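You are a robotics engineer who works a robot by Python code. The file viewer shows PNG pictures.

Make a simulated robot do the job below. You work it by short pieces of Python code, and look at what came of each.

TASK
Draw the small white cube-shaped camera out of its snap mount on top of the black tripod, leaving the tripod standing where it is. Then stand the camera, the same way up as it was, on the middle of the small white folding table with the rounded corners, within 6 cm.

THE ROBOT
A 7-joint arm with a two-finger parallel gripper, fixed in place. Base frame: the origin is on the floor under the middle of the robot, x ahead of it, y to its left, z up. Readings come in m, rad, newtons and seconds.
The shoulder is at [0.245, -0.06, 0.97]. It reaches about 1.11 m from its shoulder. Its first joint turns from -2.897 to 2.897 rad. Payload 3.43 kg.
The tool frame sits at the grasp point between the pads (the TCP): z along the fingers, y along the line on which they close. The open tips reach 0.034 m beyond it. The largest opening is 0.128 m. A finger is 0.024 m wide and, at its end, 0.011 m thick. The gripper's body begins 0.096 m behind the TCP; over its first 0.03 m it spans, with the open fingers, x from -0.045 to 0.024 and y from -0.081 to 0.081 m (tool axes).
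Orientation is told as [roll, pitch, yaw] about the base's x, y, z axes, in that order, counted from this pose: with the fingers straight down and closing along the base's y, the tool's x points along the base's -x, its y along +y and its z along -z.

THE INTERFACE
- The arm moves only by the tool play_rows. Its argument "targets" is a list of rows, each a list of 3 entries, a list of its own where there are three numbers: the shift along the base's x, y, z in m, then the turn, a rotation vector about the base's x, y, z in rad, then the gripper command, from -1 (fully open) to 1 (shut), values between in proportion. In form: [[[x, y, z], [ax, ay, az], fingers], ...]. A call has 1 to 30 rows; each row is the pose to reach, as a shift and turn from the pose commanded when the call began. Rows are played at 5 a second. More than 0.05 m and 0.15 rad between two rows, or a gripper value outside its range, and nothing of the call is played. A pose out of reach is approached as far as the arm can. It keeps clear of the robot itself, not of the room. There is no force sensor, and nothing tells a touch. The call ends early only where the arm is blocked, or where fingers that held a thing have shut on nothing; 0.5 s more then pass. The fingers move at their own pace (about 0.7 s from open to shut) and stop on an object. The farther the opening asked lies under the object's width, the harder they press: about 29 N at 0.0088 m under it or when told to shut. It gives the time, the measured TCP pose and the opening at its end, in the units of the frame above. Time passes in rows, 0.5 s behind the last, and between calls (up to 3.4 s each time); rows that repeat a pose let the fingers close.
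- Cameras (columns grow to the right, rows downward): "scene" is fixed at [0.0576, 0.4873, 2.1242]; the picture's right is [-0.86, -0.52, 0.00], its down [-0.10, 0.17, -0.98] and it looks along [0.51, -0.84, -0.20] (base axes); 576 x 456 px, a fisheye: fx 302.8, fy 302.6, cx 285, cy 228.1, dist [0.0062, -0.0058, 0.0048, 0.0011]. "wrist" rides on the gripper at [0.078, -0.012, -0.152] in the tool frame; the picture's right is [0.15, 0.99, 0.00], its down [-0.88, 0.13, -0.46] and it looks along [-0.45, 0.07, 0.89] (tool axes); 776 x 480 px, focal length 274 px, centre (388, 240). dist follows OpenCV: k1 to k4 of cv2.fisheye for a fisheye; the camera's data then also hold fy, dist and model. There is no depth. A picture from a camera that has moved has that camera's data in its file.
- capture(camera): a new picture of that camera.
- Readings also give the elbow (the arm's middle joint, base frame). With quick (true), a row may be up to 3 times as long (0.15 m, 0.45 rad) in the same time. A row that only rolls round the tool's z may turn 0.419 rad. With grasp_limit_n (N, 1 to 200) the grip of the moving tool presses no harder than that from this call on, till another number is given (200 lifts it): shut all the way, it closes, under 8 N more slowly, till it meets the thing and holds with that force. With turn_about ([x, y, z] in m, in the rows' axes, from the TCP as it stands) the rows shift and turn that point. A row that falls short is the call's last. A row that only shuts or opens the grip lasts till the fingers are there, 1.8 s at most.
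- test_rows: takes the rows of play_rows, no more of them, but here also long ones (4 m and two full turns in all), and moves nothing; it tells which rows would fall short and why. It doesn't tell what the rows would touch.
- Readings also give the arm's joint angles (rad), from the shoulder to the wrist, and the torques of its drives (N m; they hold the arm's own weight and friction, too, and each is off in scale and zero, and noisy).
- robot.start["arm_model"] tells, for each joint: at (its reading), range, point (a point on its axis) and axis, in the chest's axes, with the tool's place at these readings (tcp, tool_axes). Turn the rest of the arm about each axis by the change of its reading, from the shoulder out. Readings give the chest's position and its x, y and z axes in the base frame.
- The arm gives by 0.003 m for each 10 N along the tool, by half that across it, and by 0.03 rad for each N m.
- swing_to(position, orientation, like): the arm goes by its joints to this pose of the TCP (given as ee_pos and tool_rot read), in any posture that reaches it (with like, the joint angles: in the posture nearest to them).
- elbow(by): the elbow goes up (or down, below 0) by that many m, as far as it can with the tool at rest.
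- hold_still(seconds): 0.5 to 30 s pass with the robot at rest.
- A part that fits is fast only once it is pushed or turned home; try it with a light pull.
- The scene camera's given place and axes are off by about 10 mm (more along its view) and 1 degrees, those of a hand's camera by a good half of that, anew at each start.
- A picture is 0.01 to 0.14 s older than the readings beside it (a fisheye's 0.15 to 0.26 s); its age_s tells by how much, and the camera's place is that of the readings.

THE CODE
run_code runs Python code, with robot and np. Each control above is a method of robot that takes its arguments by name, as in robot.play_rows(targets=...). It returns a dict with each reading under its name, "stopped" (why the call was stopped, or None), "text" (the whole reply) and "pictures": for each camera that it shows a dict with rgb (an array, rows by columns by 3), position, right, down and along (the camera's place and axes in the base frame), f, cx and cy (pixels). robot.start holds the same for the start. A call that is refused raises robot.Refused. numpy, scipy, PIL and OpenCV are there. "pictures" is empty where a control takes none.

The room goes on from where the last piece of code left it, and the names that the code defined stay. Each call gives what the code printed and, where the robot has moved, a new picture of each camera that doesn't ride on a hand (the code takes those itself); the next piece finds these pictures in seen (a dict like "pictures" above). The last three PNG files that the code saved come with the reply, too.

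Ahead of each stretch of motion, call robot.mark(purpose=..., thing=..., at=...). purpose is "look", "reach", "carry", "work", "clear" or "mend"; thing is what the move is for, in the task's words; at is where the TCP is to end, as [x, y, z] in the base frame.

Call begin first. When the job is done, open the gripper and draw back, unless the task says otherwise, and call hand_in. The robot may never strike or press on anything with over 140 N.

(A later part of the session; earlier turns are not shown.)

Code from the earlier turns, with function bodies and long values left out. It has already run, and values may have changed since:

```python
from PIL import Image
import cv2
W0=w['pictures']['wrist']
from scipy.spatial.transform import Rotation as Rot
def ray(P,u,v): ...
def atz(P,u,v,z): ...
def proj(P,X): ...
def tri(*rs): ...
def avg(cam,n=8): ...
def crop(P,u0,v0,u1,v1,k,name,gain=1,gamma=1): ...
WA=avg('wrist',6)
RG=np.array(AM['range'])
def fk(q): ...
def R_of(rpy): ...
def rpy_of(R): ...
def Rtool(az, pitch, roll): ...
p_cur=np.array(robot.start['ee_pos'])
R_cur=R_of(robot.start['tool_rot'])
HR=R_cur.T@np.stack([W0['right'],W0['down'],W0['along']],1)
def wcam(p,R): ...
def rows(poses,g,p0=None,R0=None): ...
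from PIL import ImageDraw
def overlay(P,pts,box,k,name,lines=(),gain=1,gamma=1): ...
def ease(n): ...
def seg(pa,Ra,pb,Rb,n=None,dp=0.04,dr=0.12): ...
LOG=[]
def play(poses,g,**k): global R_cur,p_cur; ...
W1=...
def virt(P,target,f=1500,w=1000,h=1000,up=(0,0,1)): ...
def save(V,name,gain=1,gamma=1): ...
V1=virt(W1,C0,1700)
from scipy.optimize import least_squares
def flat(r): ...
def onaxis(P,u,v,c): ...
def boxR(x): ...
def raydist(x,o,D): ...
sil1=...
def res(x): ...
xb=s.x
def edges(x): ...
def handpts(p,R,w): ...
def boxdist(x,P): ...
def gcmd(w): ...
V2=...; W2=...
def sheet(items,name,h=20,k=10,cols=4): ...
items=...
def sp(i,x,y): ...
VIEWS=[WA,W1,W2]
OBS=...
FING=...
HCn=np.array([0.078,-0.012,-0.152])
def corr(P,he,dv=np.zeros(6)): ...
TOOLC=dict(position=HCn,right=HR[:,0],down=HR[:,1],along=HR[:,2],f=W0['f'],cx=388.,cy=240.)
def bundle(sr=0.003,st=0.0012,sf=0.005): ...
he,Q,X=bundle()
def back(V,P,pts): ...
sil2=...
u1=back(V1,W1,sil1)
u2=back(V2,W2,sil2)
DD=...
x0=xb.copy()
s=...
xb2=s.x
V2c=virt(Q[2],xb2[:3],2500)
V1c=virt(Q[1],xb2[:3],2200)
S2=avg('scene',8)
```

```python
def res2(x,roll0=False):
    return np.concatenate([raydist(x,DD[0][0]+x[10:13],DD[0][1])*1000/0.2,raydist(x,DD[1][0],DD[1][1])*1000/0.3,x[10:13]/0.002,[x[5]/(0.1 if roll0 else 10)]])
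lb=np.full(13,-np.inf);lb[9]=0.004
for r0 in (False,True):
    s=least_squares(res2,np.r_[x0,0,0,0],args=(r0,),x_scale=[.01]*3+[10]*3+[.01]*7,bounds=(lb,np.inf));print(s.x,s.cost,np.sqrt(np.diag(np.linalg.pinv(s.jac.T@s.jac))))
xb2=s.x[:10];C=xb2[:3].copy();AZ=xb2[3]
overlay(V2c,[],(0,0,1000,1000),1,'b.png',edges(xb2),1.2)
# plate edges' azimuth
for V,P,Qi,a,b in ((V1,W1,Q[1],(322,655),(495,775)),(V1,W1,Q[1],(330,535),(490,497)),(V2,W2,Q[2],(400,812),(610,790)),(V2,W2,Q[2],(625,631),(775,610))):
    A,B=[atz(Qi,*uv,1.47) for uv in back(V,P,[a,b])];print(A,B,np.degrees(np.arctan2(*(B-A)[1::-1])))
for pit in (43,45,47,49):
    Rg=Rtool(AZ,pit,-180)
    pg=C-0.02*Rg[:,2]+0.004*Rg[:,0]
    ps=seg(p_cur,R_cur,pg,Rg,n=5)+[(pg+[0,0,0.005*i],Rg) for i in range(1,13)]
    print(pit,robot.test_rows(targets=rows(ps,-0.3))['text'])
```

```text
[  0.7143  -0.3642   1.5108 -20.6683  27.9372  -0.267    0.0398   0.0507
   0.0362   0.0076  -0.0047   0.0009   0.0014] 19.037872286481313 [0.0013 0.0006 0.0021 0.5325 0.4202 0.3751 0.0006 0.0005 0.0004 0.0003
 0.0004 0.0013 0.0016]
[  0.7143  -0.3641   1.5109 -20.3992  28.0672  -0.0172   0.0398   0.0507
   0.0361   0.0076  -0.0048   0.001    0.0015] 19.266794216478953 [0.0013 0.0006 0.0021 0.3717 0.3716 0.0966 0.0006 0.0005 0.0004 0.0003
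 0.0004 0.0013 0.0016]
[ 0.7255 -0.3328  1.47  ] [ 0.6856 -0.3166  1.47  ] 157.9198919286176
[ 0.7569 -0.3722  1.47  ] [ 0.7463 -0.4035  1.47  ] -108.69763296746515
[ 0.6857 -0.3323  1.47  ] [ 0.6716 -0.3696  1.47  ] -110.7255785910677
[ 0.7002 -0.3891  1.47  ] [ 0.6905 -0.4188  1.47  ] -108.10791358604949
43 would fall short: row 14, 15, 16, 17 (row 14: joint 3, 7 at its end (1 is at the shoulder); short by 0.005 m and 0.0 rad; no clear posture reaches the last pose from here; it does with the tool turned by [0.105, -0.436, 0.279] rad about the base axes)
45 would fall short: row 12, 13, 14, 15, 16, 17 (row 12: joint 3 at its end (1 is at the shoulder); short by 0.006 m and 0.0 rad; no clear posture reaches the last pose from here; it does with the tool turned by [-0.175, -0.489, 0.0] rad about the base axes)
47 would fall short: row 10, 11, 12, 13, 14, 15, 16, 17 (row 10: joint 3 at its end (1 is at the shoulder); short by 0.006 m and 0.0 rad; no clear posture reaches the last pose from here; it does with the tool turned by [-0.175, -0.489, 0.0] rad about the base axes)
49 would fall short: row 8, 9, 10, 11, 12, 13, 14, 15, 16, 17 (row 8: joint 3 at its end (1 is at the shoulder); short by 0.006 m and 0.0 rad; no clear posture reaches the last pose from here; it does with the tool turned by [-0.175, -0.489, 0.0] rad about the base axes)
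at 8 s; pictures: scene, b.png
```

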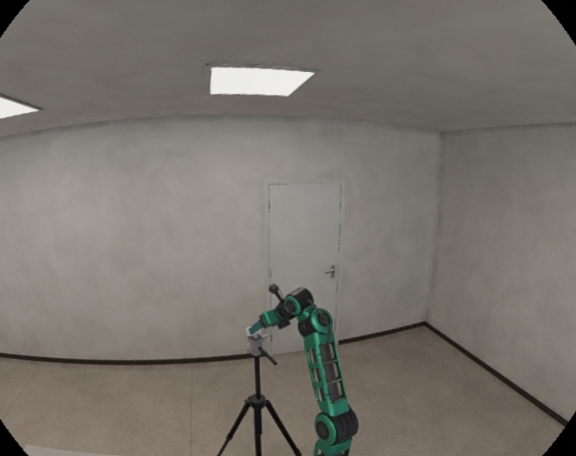

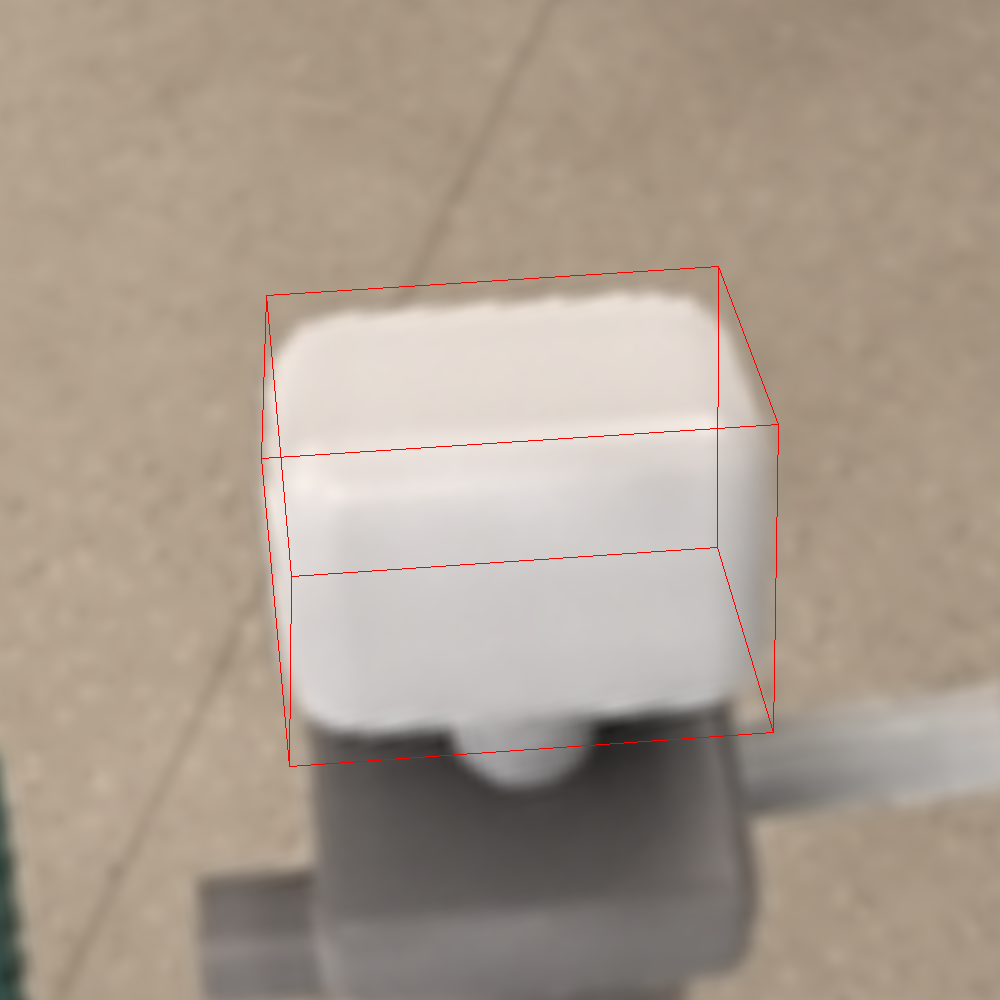

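```python
AZ=-20.2
Rg=Rtool(AZ,42.5,-180)
pg=C-0.018*Rg[:,2]+0.004*Rg[:,0]
ps=seg(p_cur,R_cur,pg,Rg,n=7)
for az in (30,45,60,75,90):
    Rt=Rtool(az,15,-180);T=np.array([0.59,0.495,0.755])
    pl=ps+[(pg+[0,0,0.03],Rg),(np.array([0.70,-0.25,1.54]),Rtool(-10,38,-180)),(np.array([0.72,0.05,1.35]),Rtool(az*0.3,30,-180)),(np.array([0.65,0.38,1.05]),Rtool(az*0.8,20,-180)),(T+[0,0,0.1],Rt),(T,Rt)]
    print(az,robot.test_rows(targets=rows(pl,-0.3))['text'])
robot.mark(purpose='reach',thing='small white cube-shaped camera',at=list(pg))
r=play(ps,[gcmd(0.088-0.012*s) for s in ease(7)])
W3=avg('wrist',6);Q3=corr(W3,he)
overlay(Q3,[],(250,130,530,340),5,'a.png',edges(xb2),1.2)
S3=avg('scene',8);crop(S3,220,285,330,385,10,'c.png',1.3)
```

```text
30 would fall short: row 10, 11, 12, 13 (row 10: joint 3, 5 at its end (1 is at the shoulder); short by 0.197 m and 0.192 rad; another posture of the arm reaches the last pose)
45 would fall short: row 10, 11, 12, 13 (row 10: joint 3, 5 at its end (1 is at the shoulder); short by 0.197 m and 0.227 rad; another posture of the arm reaches the last pose)
60 would fall short: row 10, 11, 12, 13 (row 10: joint 3, 5 at its end (1 is at the shoulder); short by 0.198 m and 0.297 rad; another posture of the arm reaches the last pose)
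75 would fall short: row 10, 11, 12, 13 (row 10: joint 3, 5 at its end (1 is at the shoulder); short by 0.201 m and 0.332 rad; another posture of the arm reaches the last pose)
90 would fall short: row 10, 11, 12, 13 (row 10: joint 3, 5 at its end (1 is at the shoulder); short by 0.201 m and 0.367 rad; another posture of the arm reaches the last pose)
time_s: 10.5
ee_pos: [0.703, -0.3612, 1.5254]
tool_rot: [0.004, 0.818, 2.787]
grip_width: 0.0774
joint angles: [-1.414, -0.143, -1.958, 0.829, -0.387, 1.436, -2.983]
joint torques: [-0.45, 6.23, 1.12, -11.63, 0.21, -1.03, -0.09]
elbow: [0.2707, -0.1435, 1.4212]
joints allow a turn about the tool's z of: [6.283, -0.873]
chest position: [0.258, 0.0002, 0.9681]
chest axes: [[0.9999, 0.0, -0.0137], [0.0, 1.0, 0.0], [0.0137, 0.0, 0.9999]]
err [-0.0014 -0.0007 -0.0006] [ 0.0013  0.0113 -0.005 ]
at 11 s; pictures: scene, a.png, c.png
```

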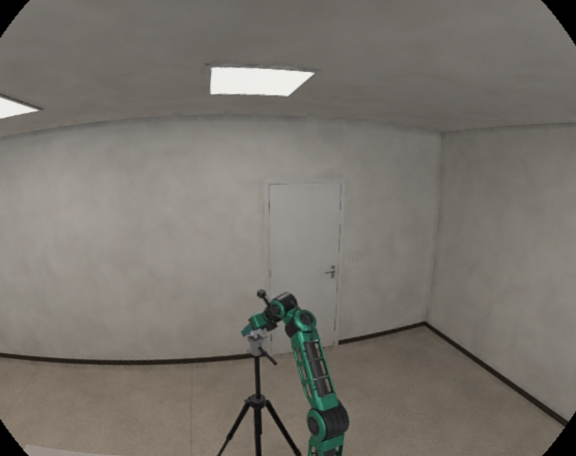

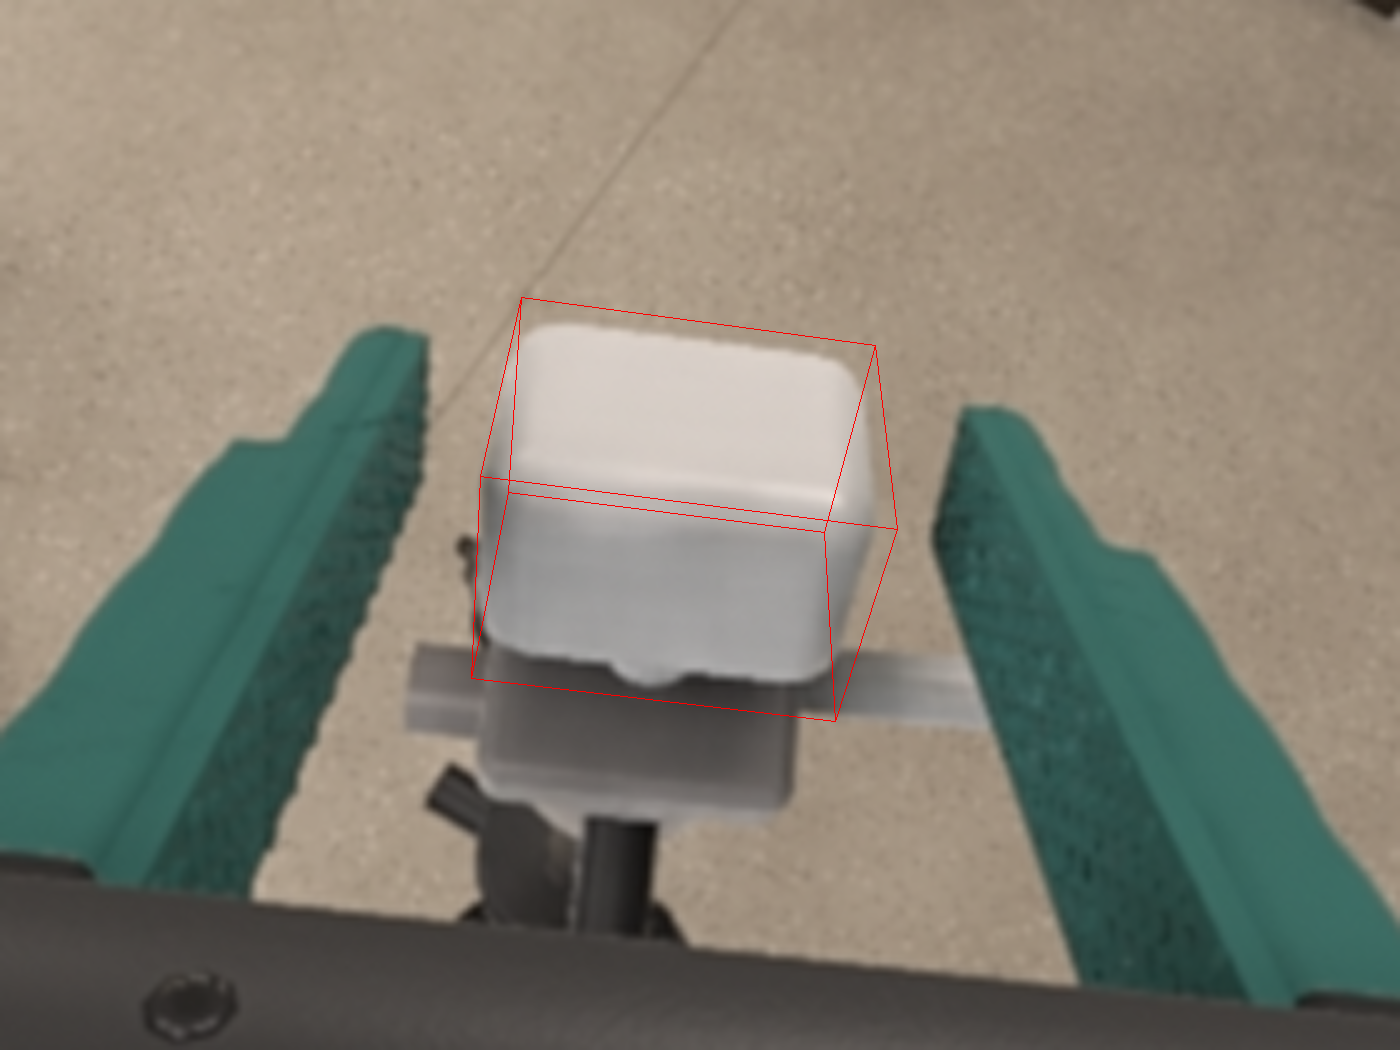

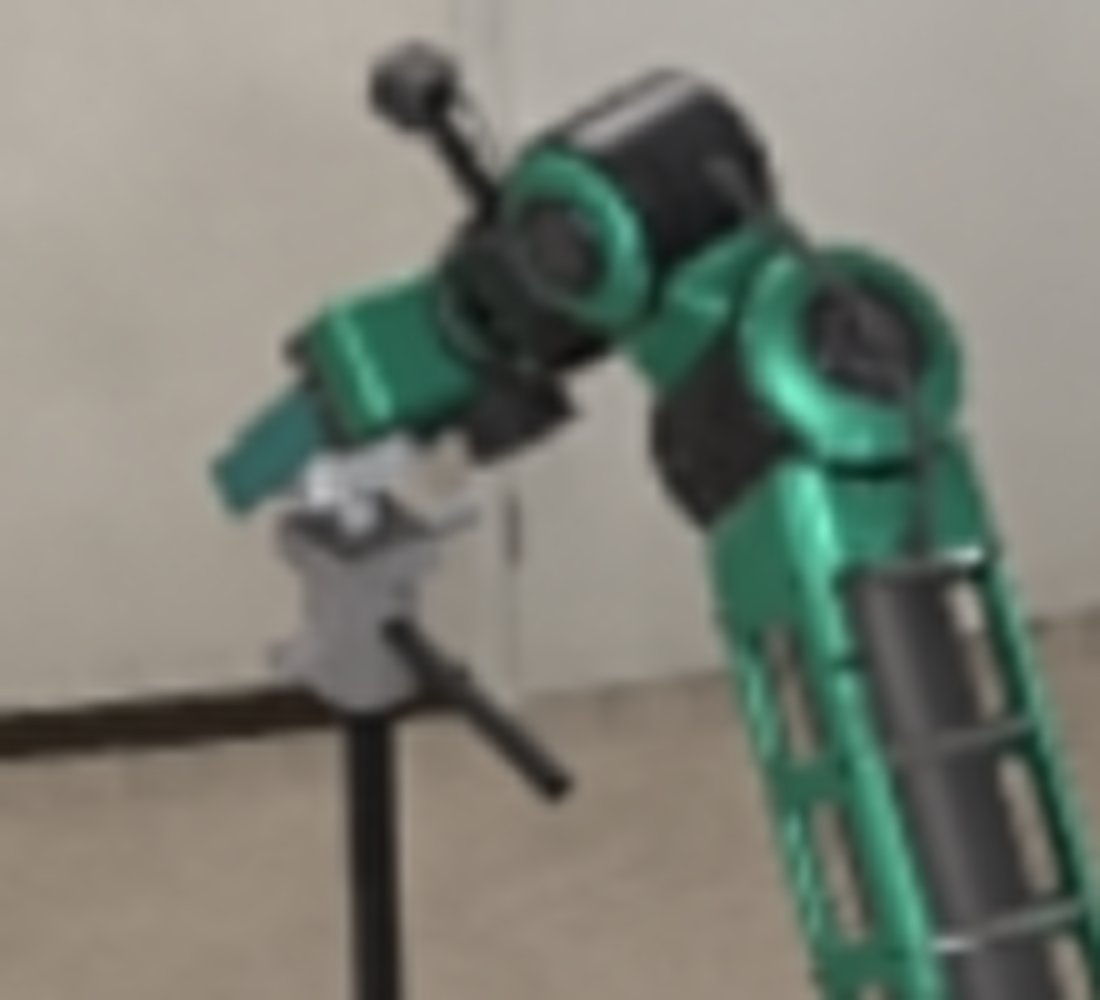

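```python
u3=[(250+(x+0.5)/5-0.5,130+(y+0.5)/5-0.5) for x,y in [(570,324),(620,329),(700,339),(780,349),(825,355),(850,370),(863,400),(869,450),(872,500),(863,560),(846,620),(828,668),(795,682),(730,675),(590,661),(530,654),(494,640),(484,600),(500,405),(514,360),(535,331)]]
DD3=(Q3['position'],np.array([ray(Q3,*s)[1] for s in u3]))
def res3(x):
    return np.concatenate([raydist(x,DD[0][0]+x[10:13],DD[0][1])*1000/0.2,raydist(x,DD[1][0]+x[13:16],DD[1][1])*1000/0.3,raydist(x,*DD3)*1000/0.2,x[10:16]/0.002,[x[5]/0.5]])
lb=np.full(16,-np.inf);lb[9]=0.004
s=least_squares(res3,np.r_[xb2,-0.004,0,0,0,0,0],x_scale=[.01]*3+[10]*3+[.01]*10,bounds=(lb,np.inf));print(s.x,s.cost)
xb3=s.x[:10]
TC=corr(TOOLC,he)
def axes(P): return np.stack([P['right'],P['down'],P['along']],1)
def toolpose(Qi):
    R=axes(Qi)@axes(TC).T;return Qi['position']-R@TC['position'],R
pt,Rt=toolpose(Q3);print(pt,'box in tool',Rt.T@(xb3[:3]-pt));print(Rt.T@boxR(xb3))
OFF=np.array([0.02,0,-0.012])
for r in LOG: print(np.array(r['ee_pos'])-fk(np.array(r['joint angles']))[0])
def ik(p,R,qs,w=0.01):
    def f(q):
        a,B,_=fk(q);return np.r_[(a+OFF-p)*3,Rot.from_matrix(B@R.T).as_rotvec(),w*(q-qs)]
    s=least_squares(f,np.clip(qs,RG[:,0]+.03,RG[:,1]-.03),bounds=(RG[:,0]+.02,RG[:,1]-.02));return s.x,np.linalg.norm(s.fun[:6])
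for az in (15,30,45,60,75,90,105):
    q,e=ik(np.array([0.59,0.495,0.755]),Rtool(az,15,-180),np.array([-1.1,0.8,0,2,0,-1,-2.9]));print(az,q,round(e,4),fk(q)[2][3])
```

```text
[  0.7156  -0.3643   1.5099 -20.1837  28.0427  -0.2832   0.0389   0.0502
   0.0358   0.0071  -0.0025  -0.0004   0.0001   0.0023  -0.0006  -0.0026] 27.879501988082648
[ 0.7036 -0.3613  1.526 ] box in tool [-0.0033 -0.0015  0.02  ]
[[ 0.2581 -0.0036  0.9661]
 [-0.0053 -0.9999 -0.0023]
 [ 0.966  -0.0046 -0.2582]]
[ 0.0202  0.0002 -0.0122]
[ 0.0223  0.0004 -0.01  ]
[ 0.0217 -0.0005 -0.0124]
15 [-1.6432  1.041  -0.1256  1.9999  1.1701 -0.2049 -1.7367] 0.0003 [0.2202 0.3536 1.1669]
30 [-1.6396  1.031  -0.1909  2.1611  1.1245 -0.5517 -1.6855] 0.0005 [0.2246 0.3517 1.1713]
45 [-1.5735  1.0434 -0.2335  2.2642  1.1281 -0.9374 -1.6744] 0.001 [0.2535 0.3544 1.1665]
60 [-1.1901  0.8712 -0.159   2.3139  0.0328 -1.3431 -2.982 ] 0.0005 [0.3905 0.286  1.2342]
75 [-1.7731  1.41   -0.9274  2.2742  0.5947 -1.669  -1.6153] 0.0011 [0.1863 0.3915 1.0205]
90 [-1.6525  1.4787 -0.9913  2.1741  0.6554 -1.9866 -1.5639] 0.0006 [0.2423 0.3975 0.9913]
105 [-1.7655  1.8412 -1.4104  2.0513  0.0042 -1.9871 -1.7452] 0.1717 [0.2004 0.3774 0.8439]
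at 11 s; pictures: none, as the robot has not moved
```

```python
q=np.array(LOG[-1]['joint angles']);OFF=np.array([0.0217,0,-0.0124])
for dz in np.arange(0,0.041,0.005):
    q,e=ik(pg+[0,0,dz],Rg,q,0.003);print(dz,q,round(e,4))
pg2=pg-0.0013*Rg[:,1]
robot.mark(purpose='reach',thing='small white cube-shaped camera',at=list(pg2))
r=play([(pg2,Rg)]*2,[gcmd(0.06),1])
W4=avg('wrist',6);Q4=corr(W4,he)
overlay(Q4,[],(250,130,530,340),5,'a.png',edges(xb3),1.2)
S4=avg('scene',8);crop(S4,220,285,330,385,10,'c.png',1.3)
```

```text
0.0 [-1.4541 -0.1471 -1.9932  0.817  -0.3901  1.4438 -2.982 ] 0.0
0.005 [-1.5286 -0.1552 -2.0571  0.7827 -0.3847  1.4661 -2.982 ] 0.0
0.01 [-1.6017 -0.1644 -2.1193  0.7462 -0.3795  1.4896 -2.982 ] 0.0
0.015 [-1.6735 -0.175  -2.1799  0.7072 -0.3742  1.5144 -2.982 ] 0.0
0.02 [-1.7445 -0.1871 -2.2389  0.665  -0.3691  1.541  -2.982 ] 0.0
0.025 [-1.8151 -0.2012 -2.2968  0.6187 -0.3639  1.5698 -2.982 ] 0.0
0.03 [-1.8862 -0.2179 -2.3542  0.5666 -0.3588  1.6016 -2.982 ] 0.0
0.035 [-1.9596 -0.2383 -2.412   0.5061 -0.3535  1.6382 -2.982 ] 0.0
0.04 [-2.0392 -0.2652 -2.473   0.4308 -0.3481  1.6829 -2.982 ] 0.0
time_s: 11.8
ee_pos: [0.7033, -0.3597, 1.5261]
tool_rot: [0.008, 0.819, 2.792]
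grip_width: 0.0511
joint angles: [-1.478, -0.15, -2.037, 0.808, -0.478, 1.44, -2.906]
joint torques: [0.4, 6.86, 1.06, -13.39, 0.75, -1.5, -0.13]
elbow: [0.2734, -0.151, 1.4173]
joints allow a turn about the tool's z of: [6.283, -0.873]
chest position: [0.258, 0.0002, 0.9681]
chest axes: [[0.9999, 0.0, -0.0138], [0.0, 1.0, 0.0], [0.0138, 0.0, 0.9999]]
err [-0.0015 -0.0004  0.0001] [-0.0017  0.0113 -0.0029]
at 12 s; pictures: scene, a.png, c.png
```

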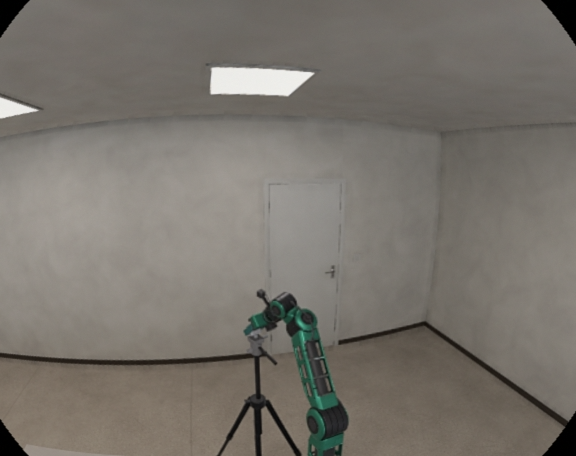

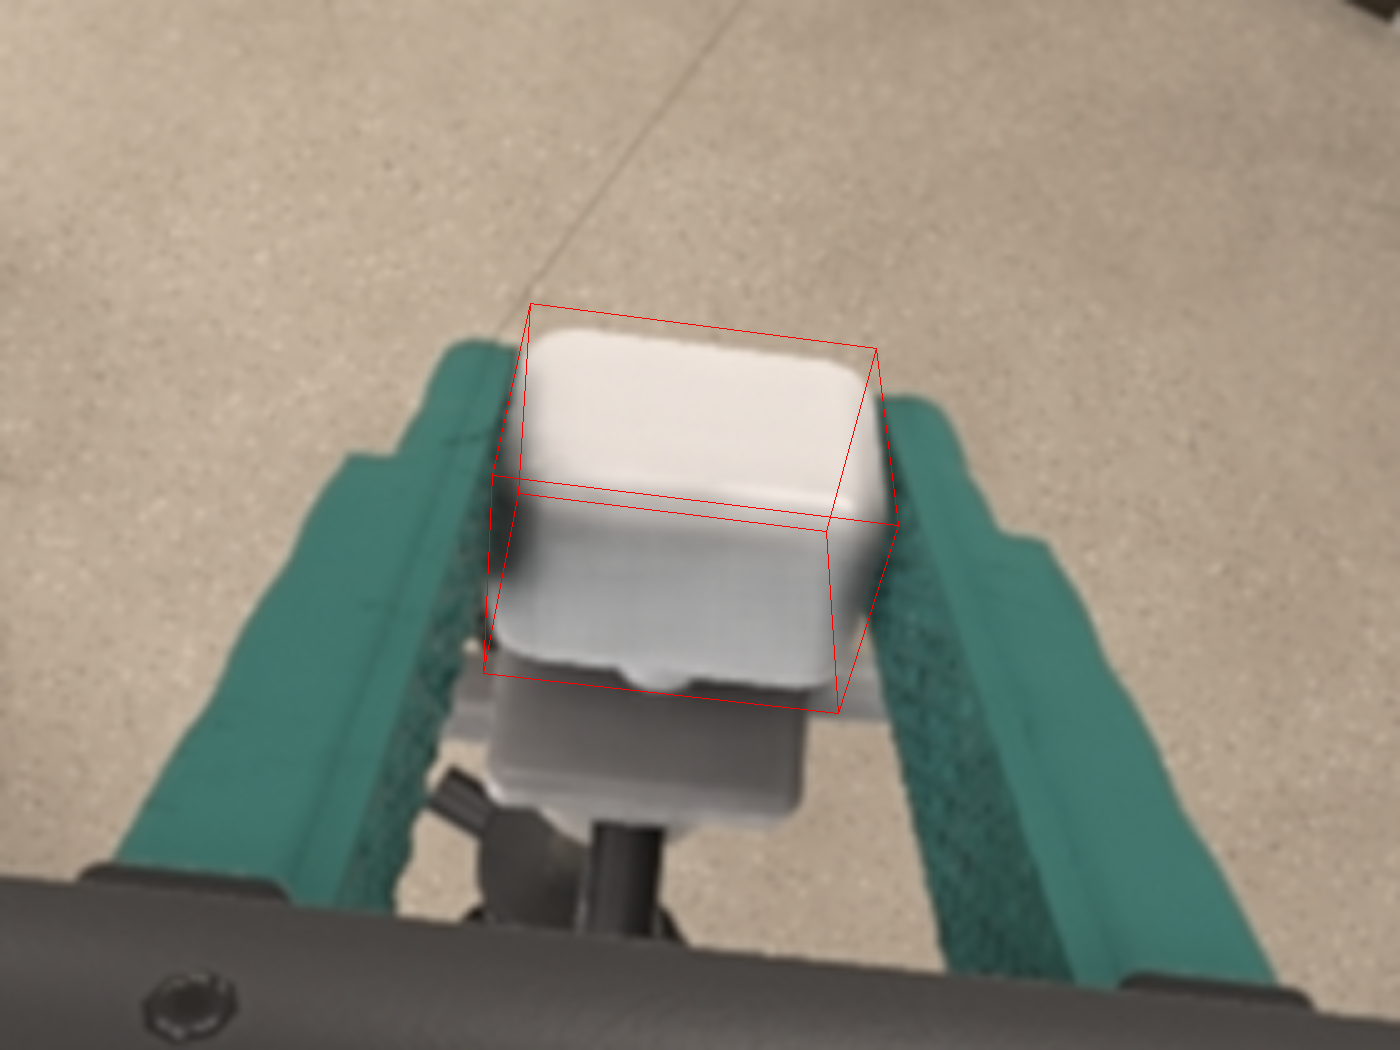

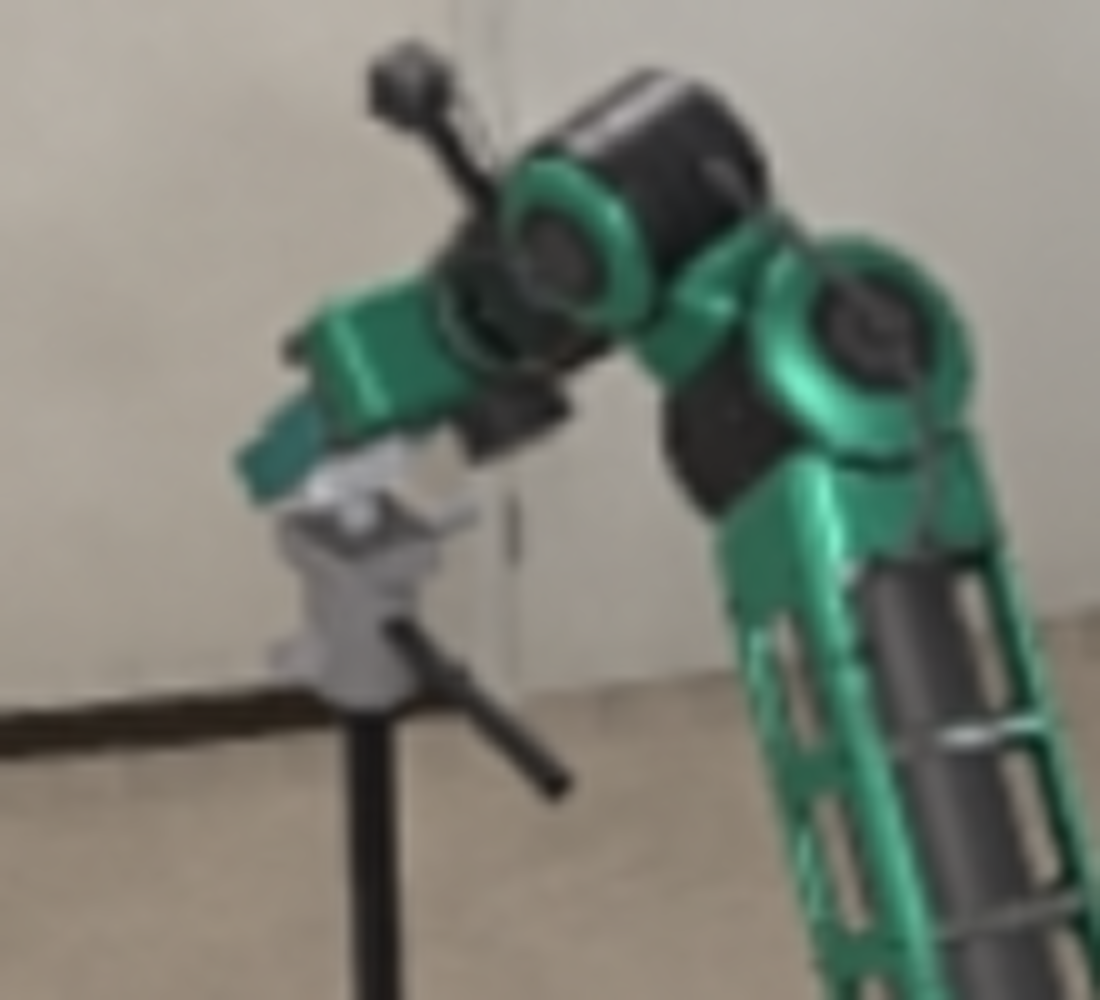

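```python
ps=seg(pg2,Rg,pg2+[0,0,0.028],Rg,n=8)
t=robot.test_rows(targets=rows(ps,1))['text'];print(t)
if t.startswith('every'):
    robot.mark(purpose='work',thing='small white cube-shaped camera, out of its snap mount',at=list(ps[-1][0]))
    r=play(ps,1)
    W5=avg('wrist',6);Q5=corr(W5,he)
    overlay(Q5,[],(250,130,530,340),5,'a.png',edges(xb3),1.2)
    S5=avg('scene',8);crop(S5,220,285,330,385,10,'c.png',1.3)
```

```text
every row is in reach
time_s: 13.7
ee_pos: [0.7036, -0.3588, 1.5537]
tool_rot: [0.003, 0.823, 2.787]
grip_width: 0.0511
joint angles: [-1.845, -0.222, -2.323, 0.574, -0.496, 1.592, -2.852]
joint torques: [0.17, 10.25, 1.64, -9.87, 0.4, -1.27, -0.09]
elbow: [0.3088, -0.1761, 1.4066]
joints allow a turn about the tool's z of: [6.283, -0.524]
chest position: [0.2579, 0.0001, 0.9682]
chest axes: [[0.9999, 0.0, -0.0137], [0.0, 1.0, 0.0001], [0.0137, -0.0001, 0.9999]]
err [-0.0012  0.0005 -0.0003] [ 0.0002  0.0064 -0.0042]
at 14 s; pictures: scene, a.png, c.png
```

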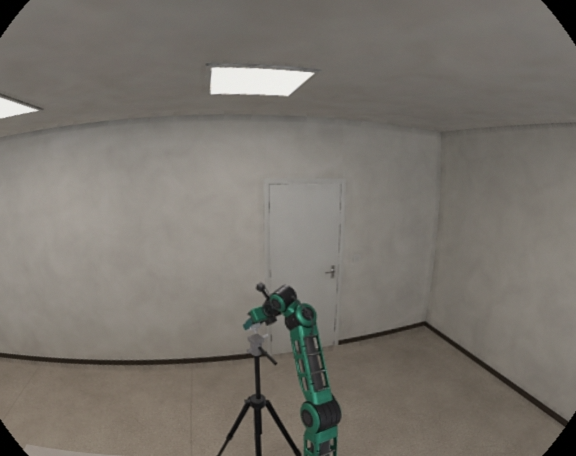

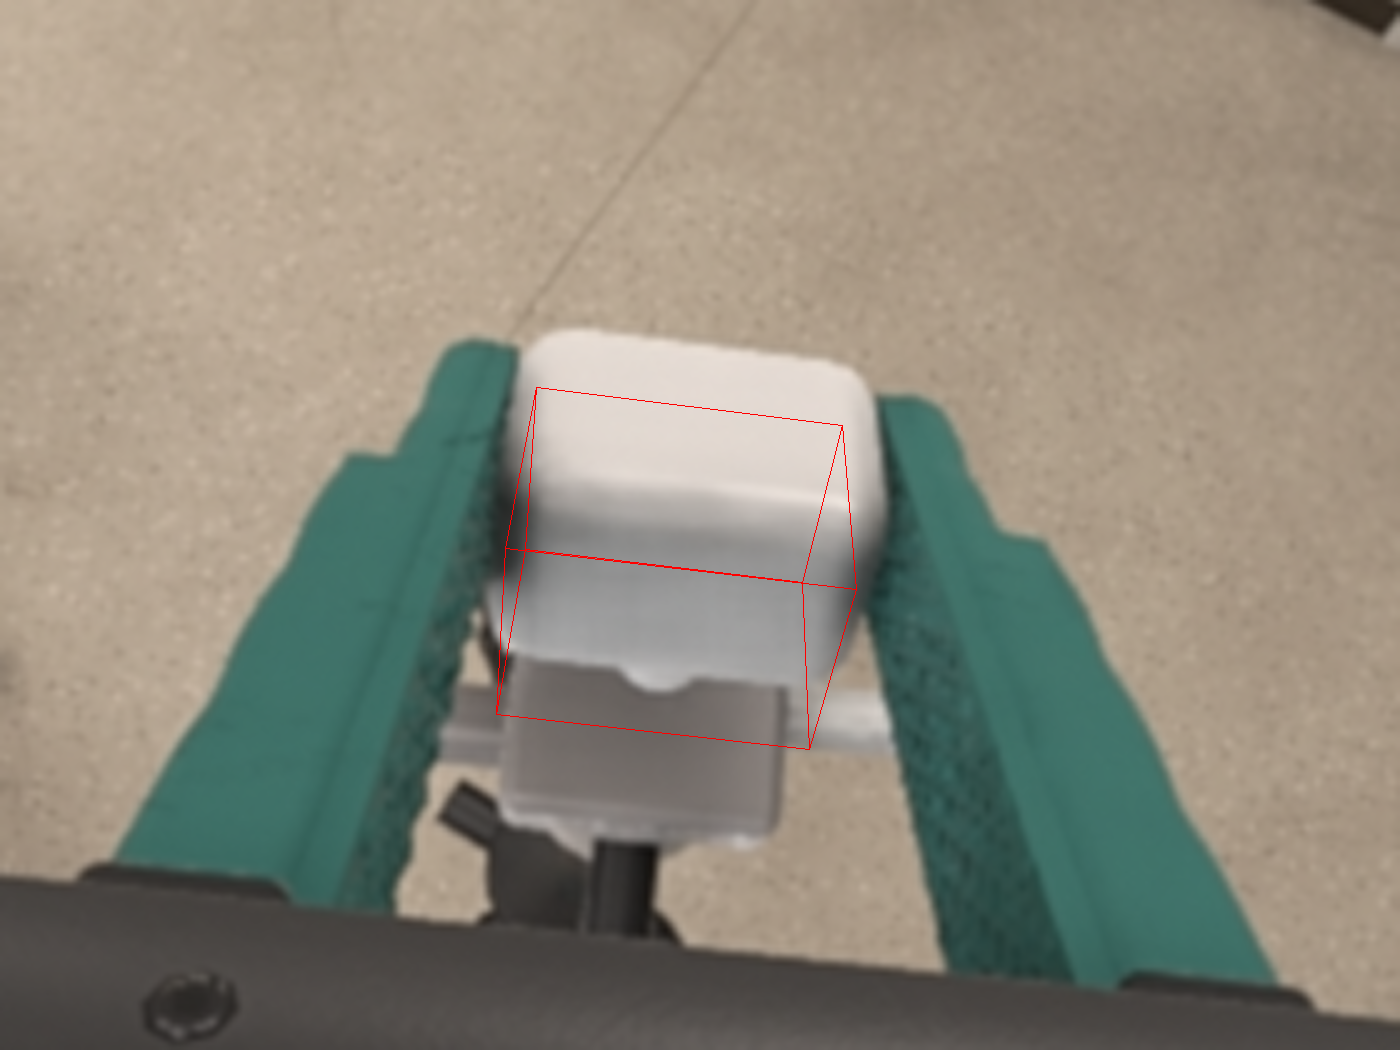

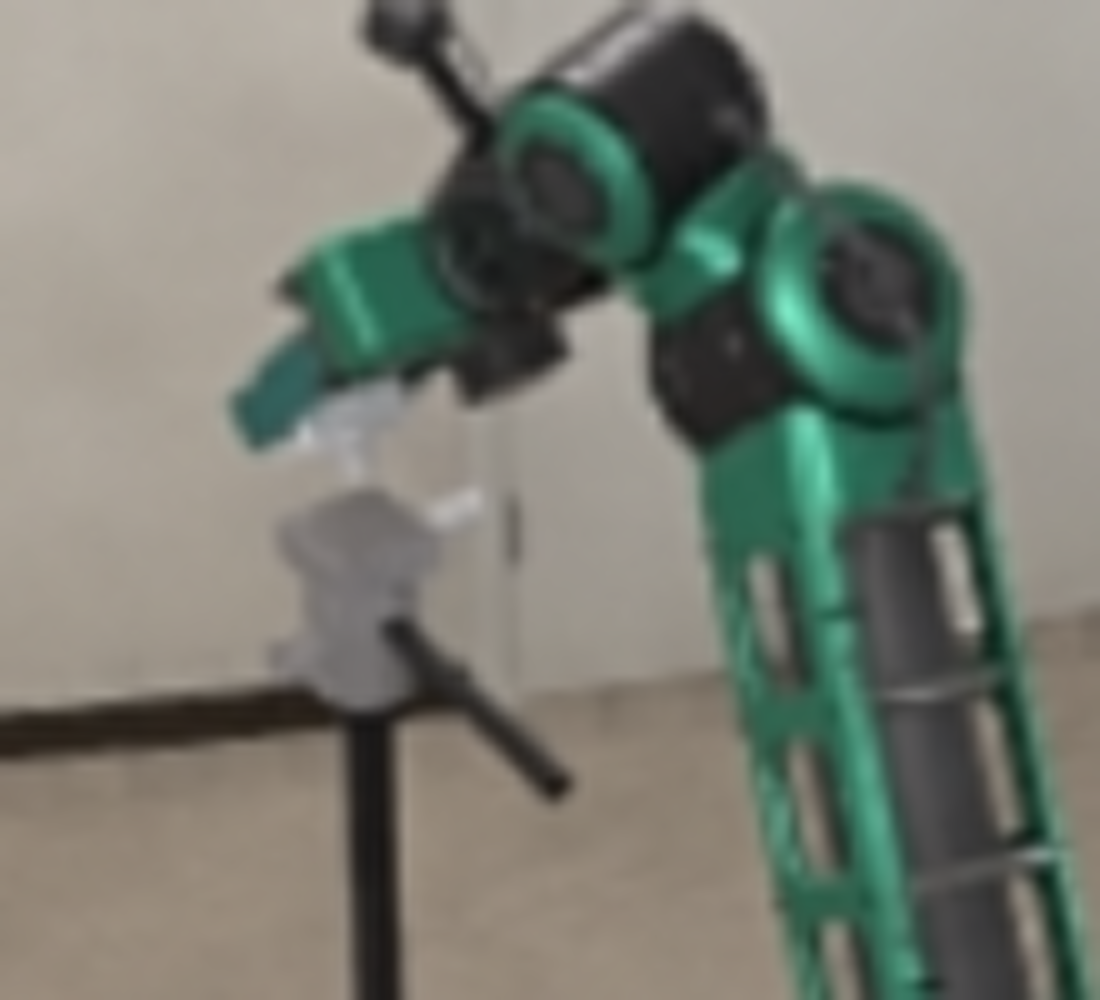

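```python
Va=virt(Q[1],np.array([0.710,-0.361,1.492]),4500,1400,1000);save(Va,'a.png',1.3)
Vb=virt(Q[2],np.array([0.706,-0.360,1.490]),6000,700,500)
Vc=virt(Q4,np.array([0.706,-0.360,1.490]),6000,700,500)
Vd=virt(Q5,np.array([0.706,-0.360,1.518]),6000,700,500)
Ve=virt(Q3,np.array([0.706,-0.360,1.490]),6000,700,500)
save(dict(rgb=np.vstack([np.hstack([Vb['rgb'],Ve['rgb']]),np.hstack([Vc['rgb'],Vd['rgb']])])),'b.png',1.4)
S5=avg('scene',30);crop(S5,238,315,278,355,25,'c.png',1.5,1.5)
```

```text
at 14 s; pictures: a.png, b.png, c.png
```

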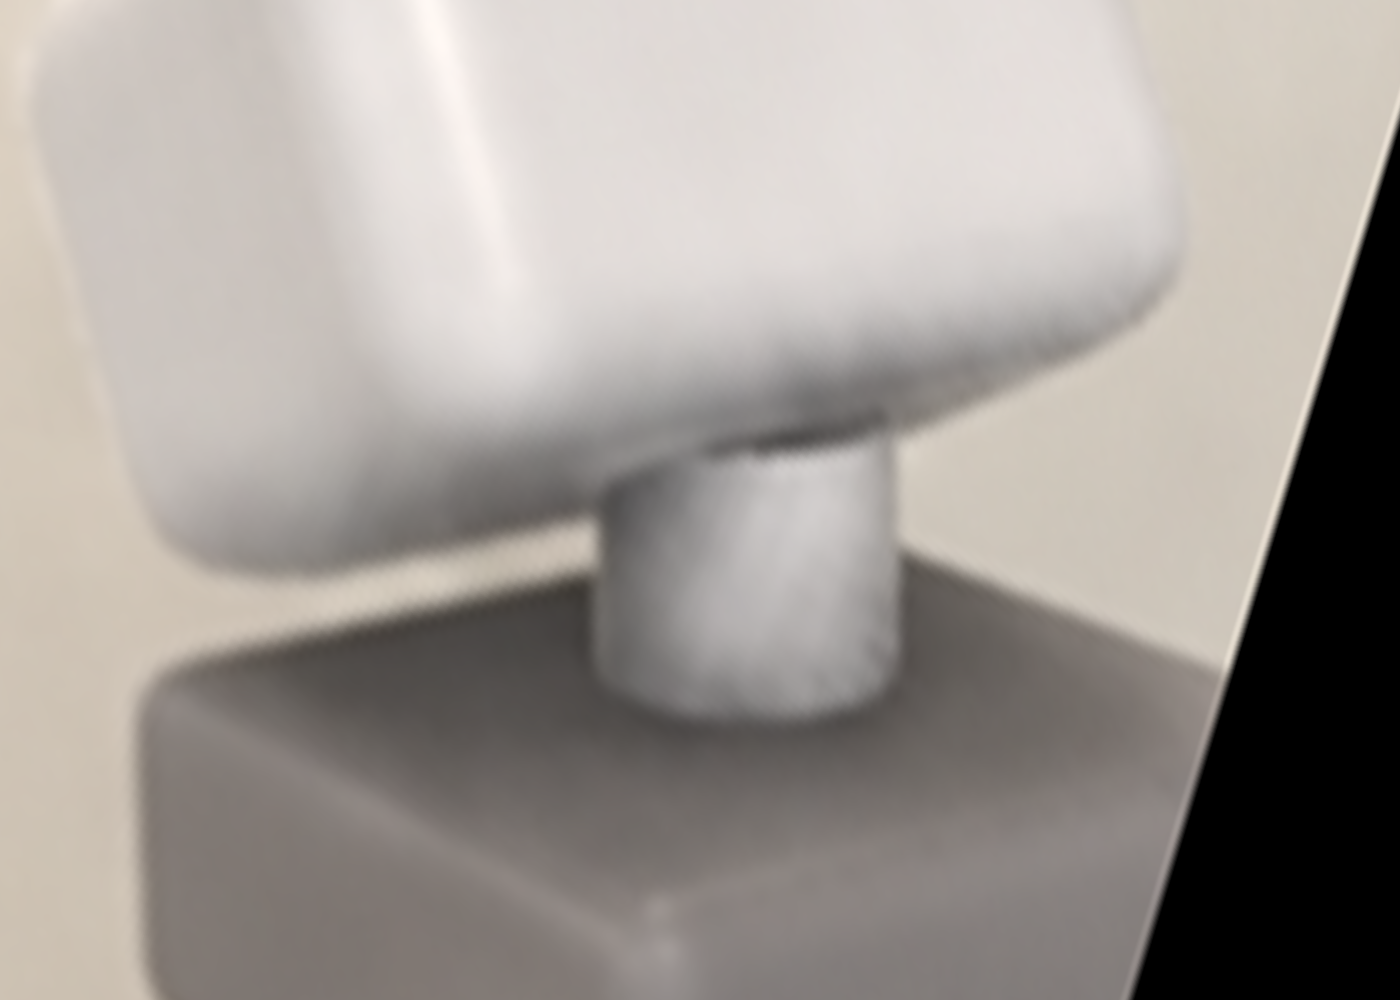

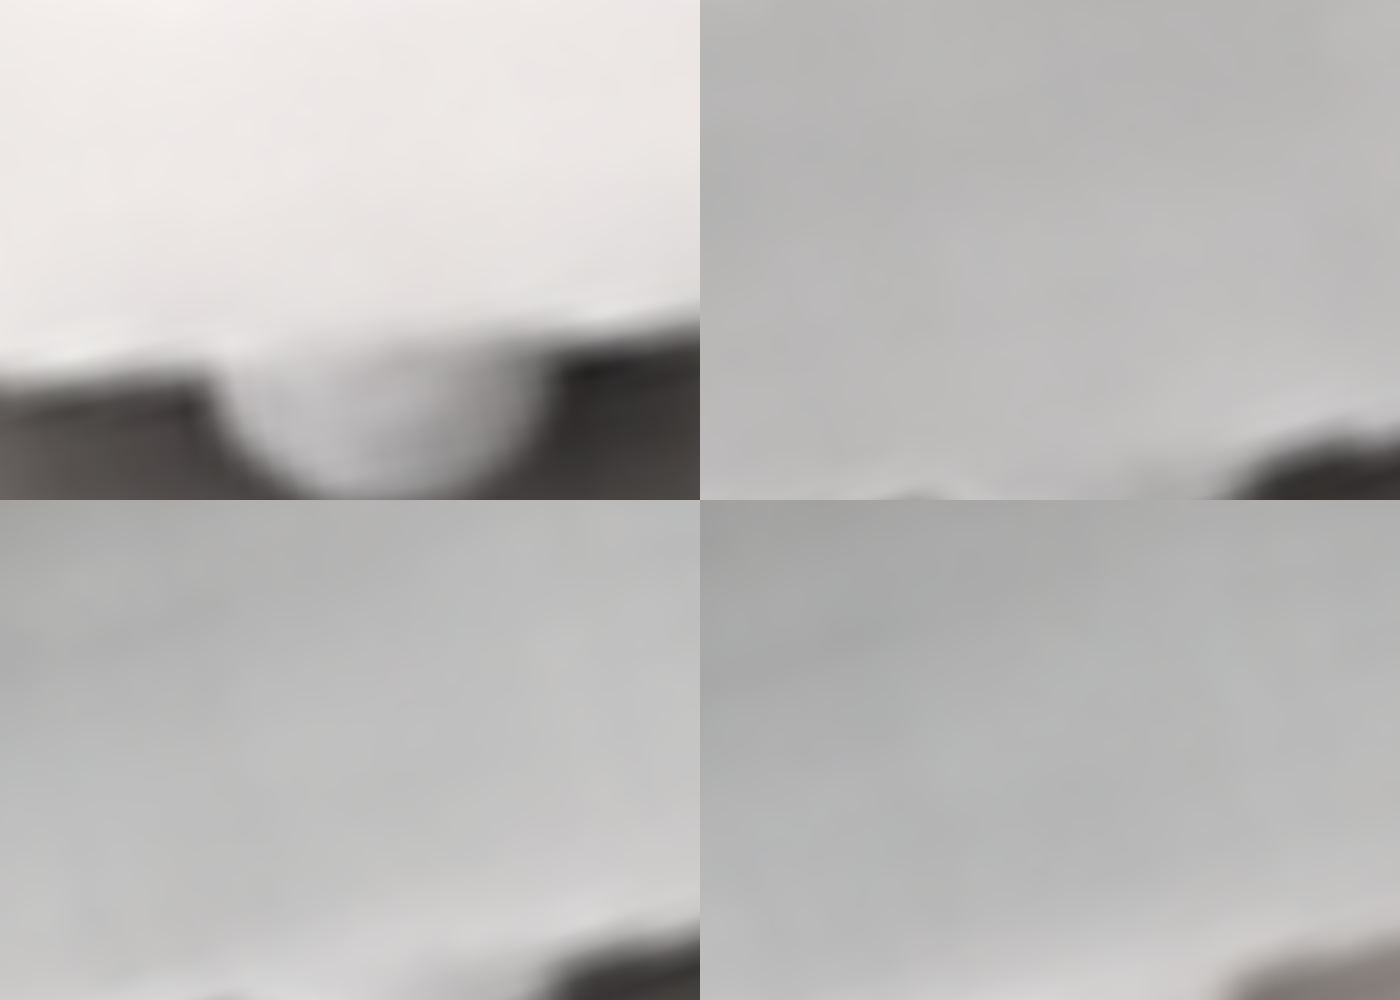

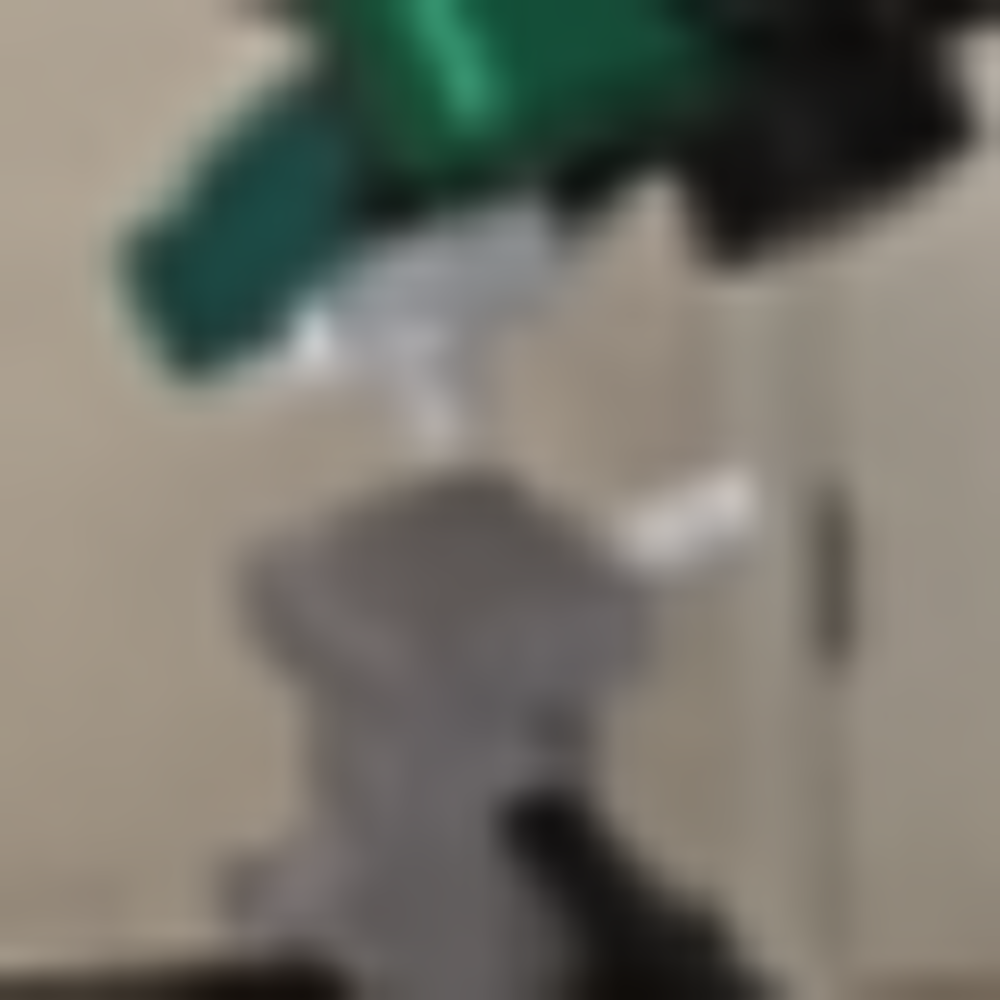

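```python
rimA=[(594,660),(603,685),(635,705),(690,719),(750,723),(810,718),(860,704),(890,680),(902,650)]
rimB=[(213,385),(232,430),(265,470),(315,498),(460,497),(505,467),(540,420),(556,375)]
rimC=[(250+(x+0.5)/5-0.5,130+(y+0.5)/5-0.5) for x,y in [(614,668),(628,680),(650,685),(672,682),(686,673)]]
RA=np.array([ray(Va,*s)[1] for s in rimA]);RB=np.array([ray(Vb,*s)[1] for s in rimB]);RC=np.array([ray(Q3,*s)[1] for s in rimC])
extra=[(215,572),(280,577),(350,567),(430,549),(520,527),(585,512),(920,430),(1000,393),(1100,343),(1160,295),(1186,230),(1170,140),(1135,40),(160,530),(120,450),(80,320),(40,170)]
DE=np.array([ray(Va,*s)[1] for s in extra])
def rimd(c,r,o,D):
    a=np.linspace(0,2*np.pi,720);P=c+r*np.stack([np.cos(a),np.sin(a),0*a],1)-o
    d=np.linalg.norm(np.cross(P[None],D[:,None]),axis=2).min(1)
    H=o+D*((c[2]-o[2])/D[:,2])[:,None]
    return d*np.sign(np.linalg.norm((H-c)[:,:2],axis=1)-r)
def stemc(x):
    a=np.radians(x[3]);return x[:3]+x[16]*np.array([np.cos(a),np.sin(a),0])+x[17]*np.array([-np.sin(a),np.cos(a),0])+[0,0,x[18]]
def res4(x,sy):
    c=stemc(x)
    return np.concatenate([res3(x),raydist(x,DD[0][0]+x[10:13],DE)/0.00015,rimd(c,x[19],DD[0][0]+x[10:13],RA)/0.00015,rimd(c,x[19],DD[1][0]+x[13:16],RB)/0.0002,rimd(c,x[19],DD3[0],RC)/0.0002,[x[17]/sy,(x[7]-0.0515)/0.001]])
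lb=np.full(20,-np.inf);lb[9]=0.004
for sy in (0.01,0.0001):
    s=least_squares(res4,np.r_[xb3,-0.0025,0,0,0.002,0,-0.002,-0.011,0,-0.026,0.008],args=(sy,),x_scale=[.01]*3+[10]*3+[.01]*14,bounds=(lb,np.inf));x=s.x;print(x,s.cost)
    pa=np.radians(x[4]);hx,hz,rr=x[6]/2-x[9],x[8]/2-x[9],x[9]
    com=np.array([-x[16]-x[19],-x[18]]);e=com+[hx*np.cos(pa)-hz*np.sin(pa),-hx*np.sin(pa)-hz*np.cos(pa)]
    th=np.arccos(rr/np.linalg.norm(e))-np.arctan2(e[0],e[1])
    rot=lambda v:np.array([v[0]*np.cos(th)+v[1]*np.sin(th),-v[0]*np.sin(th)+v[1]*np.cos(th)])
    print('centre from stem front edge',com,'edge',e,'gap',e[1]-rr,'tip deg',np.degrees(th),rot(com),rot(e))
xf=x;print('stem foot',stemc(x))
```

```text
[  0.7157  -0.3643   1.5098 -20.0008  27.6834  -0.008    0.0394   0.0504
   0.0356   0.0074  -0.0021  -0.0008  -0.0001   0.0022  -0.0005  -0.0025
  -0.0122  -0.0004  -0.0262   0.0082] 61.05524833357324
centre from stem front edge [0.0041 0.0262] edge [0.0101 0.0113] gap 0.0038773870113275833 tip deg 18.87573069070835 [0.0123 0.0235] [0.0132 0.0074]
[  0.7157  -0.3643   1.5098 -19.7221  27.7144   0.1392   0.0394   0.0504
   0.0356   0.0074  -0.0021  -0.0009  -0.0002   0.0022  -0.0005  -0.0025
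  -0.0123  -0.0002  -0.0262   0.0081] 64.10158652276397
centre from stem front edge [0.0042 0.0262] edge [0.0102 0.0112] gap 0.0038142146965475703 tip deg 18.46976052165963 [0.0122 0.0235] [0.0132 0.0074]
stem foot [ 0.7041 -0.3603  1.4836]
at 14 s; pictures: none, as the robot has not moved
```

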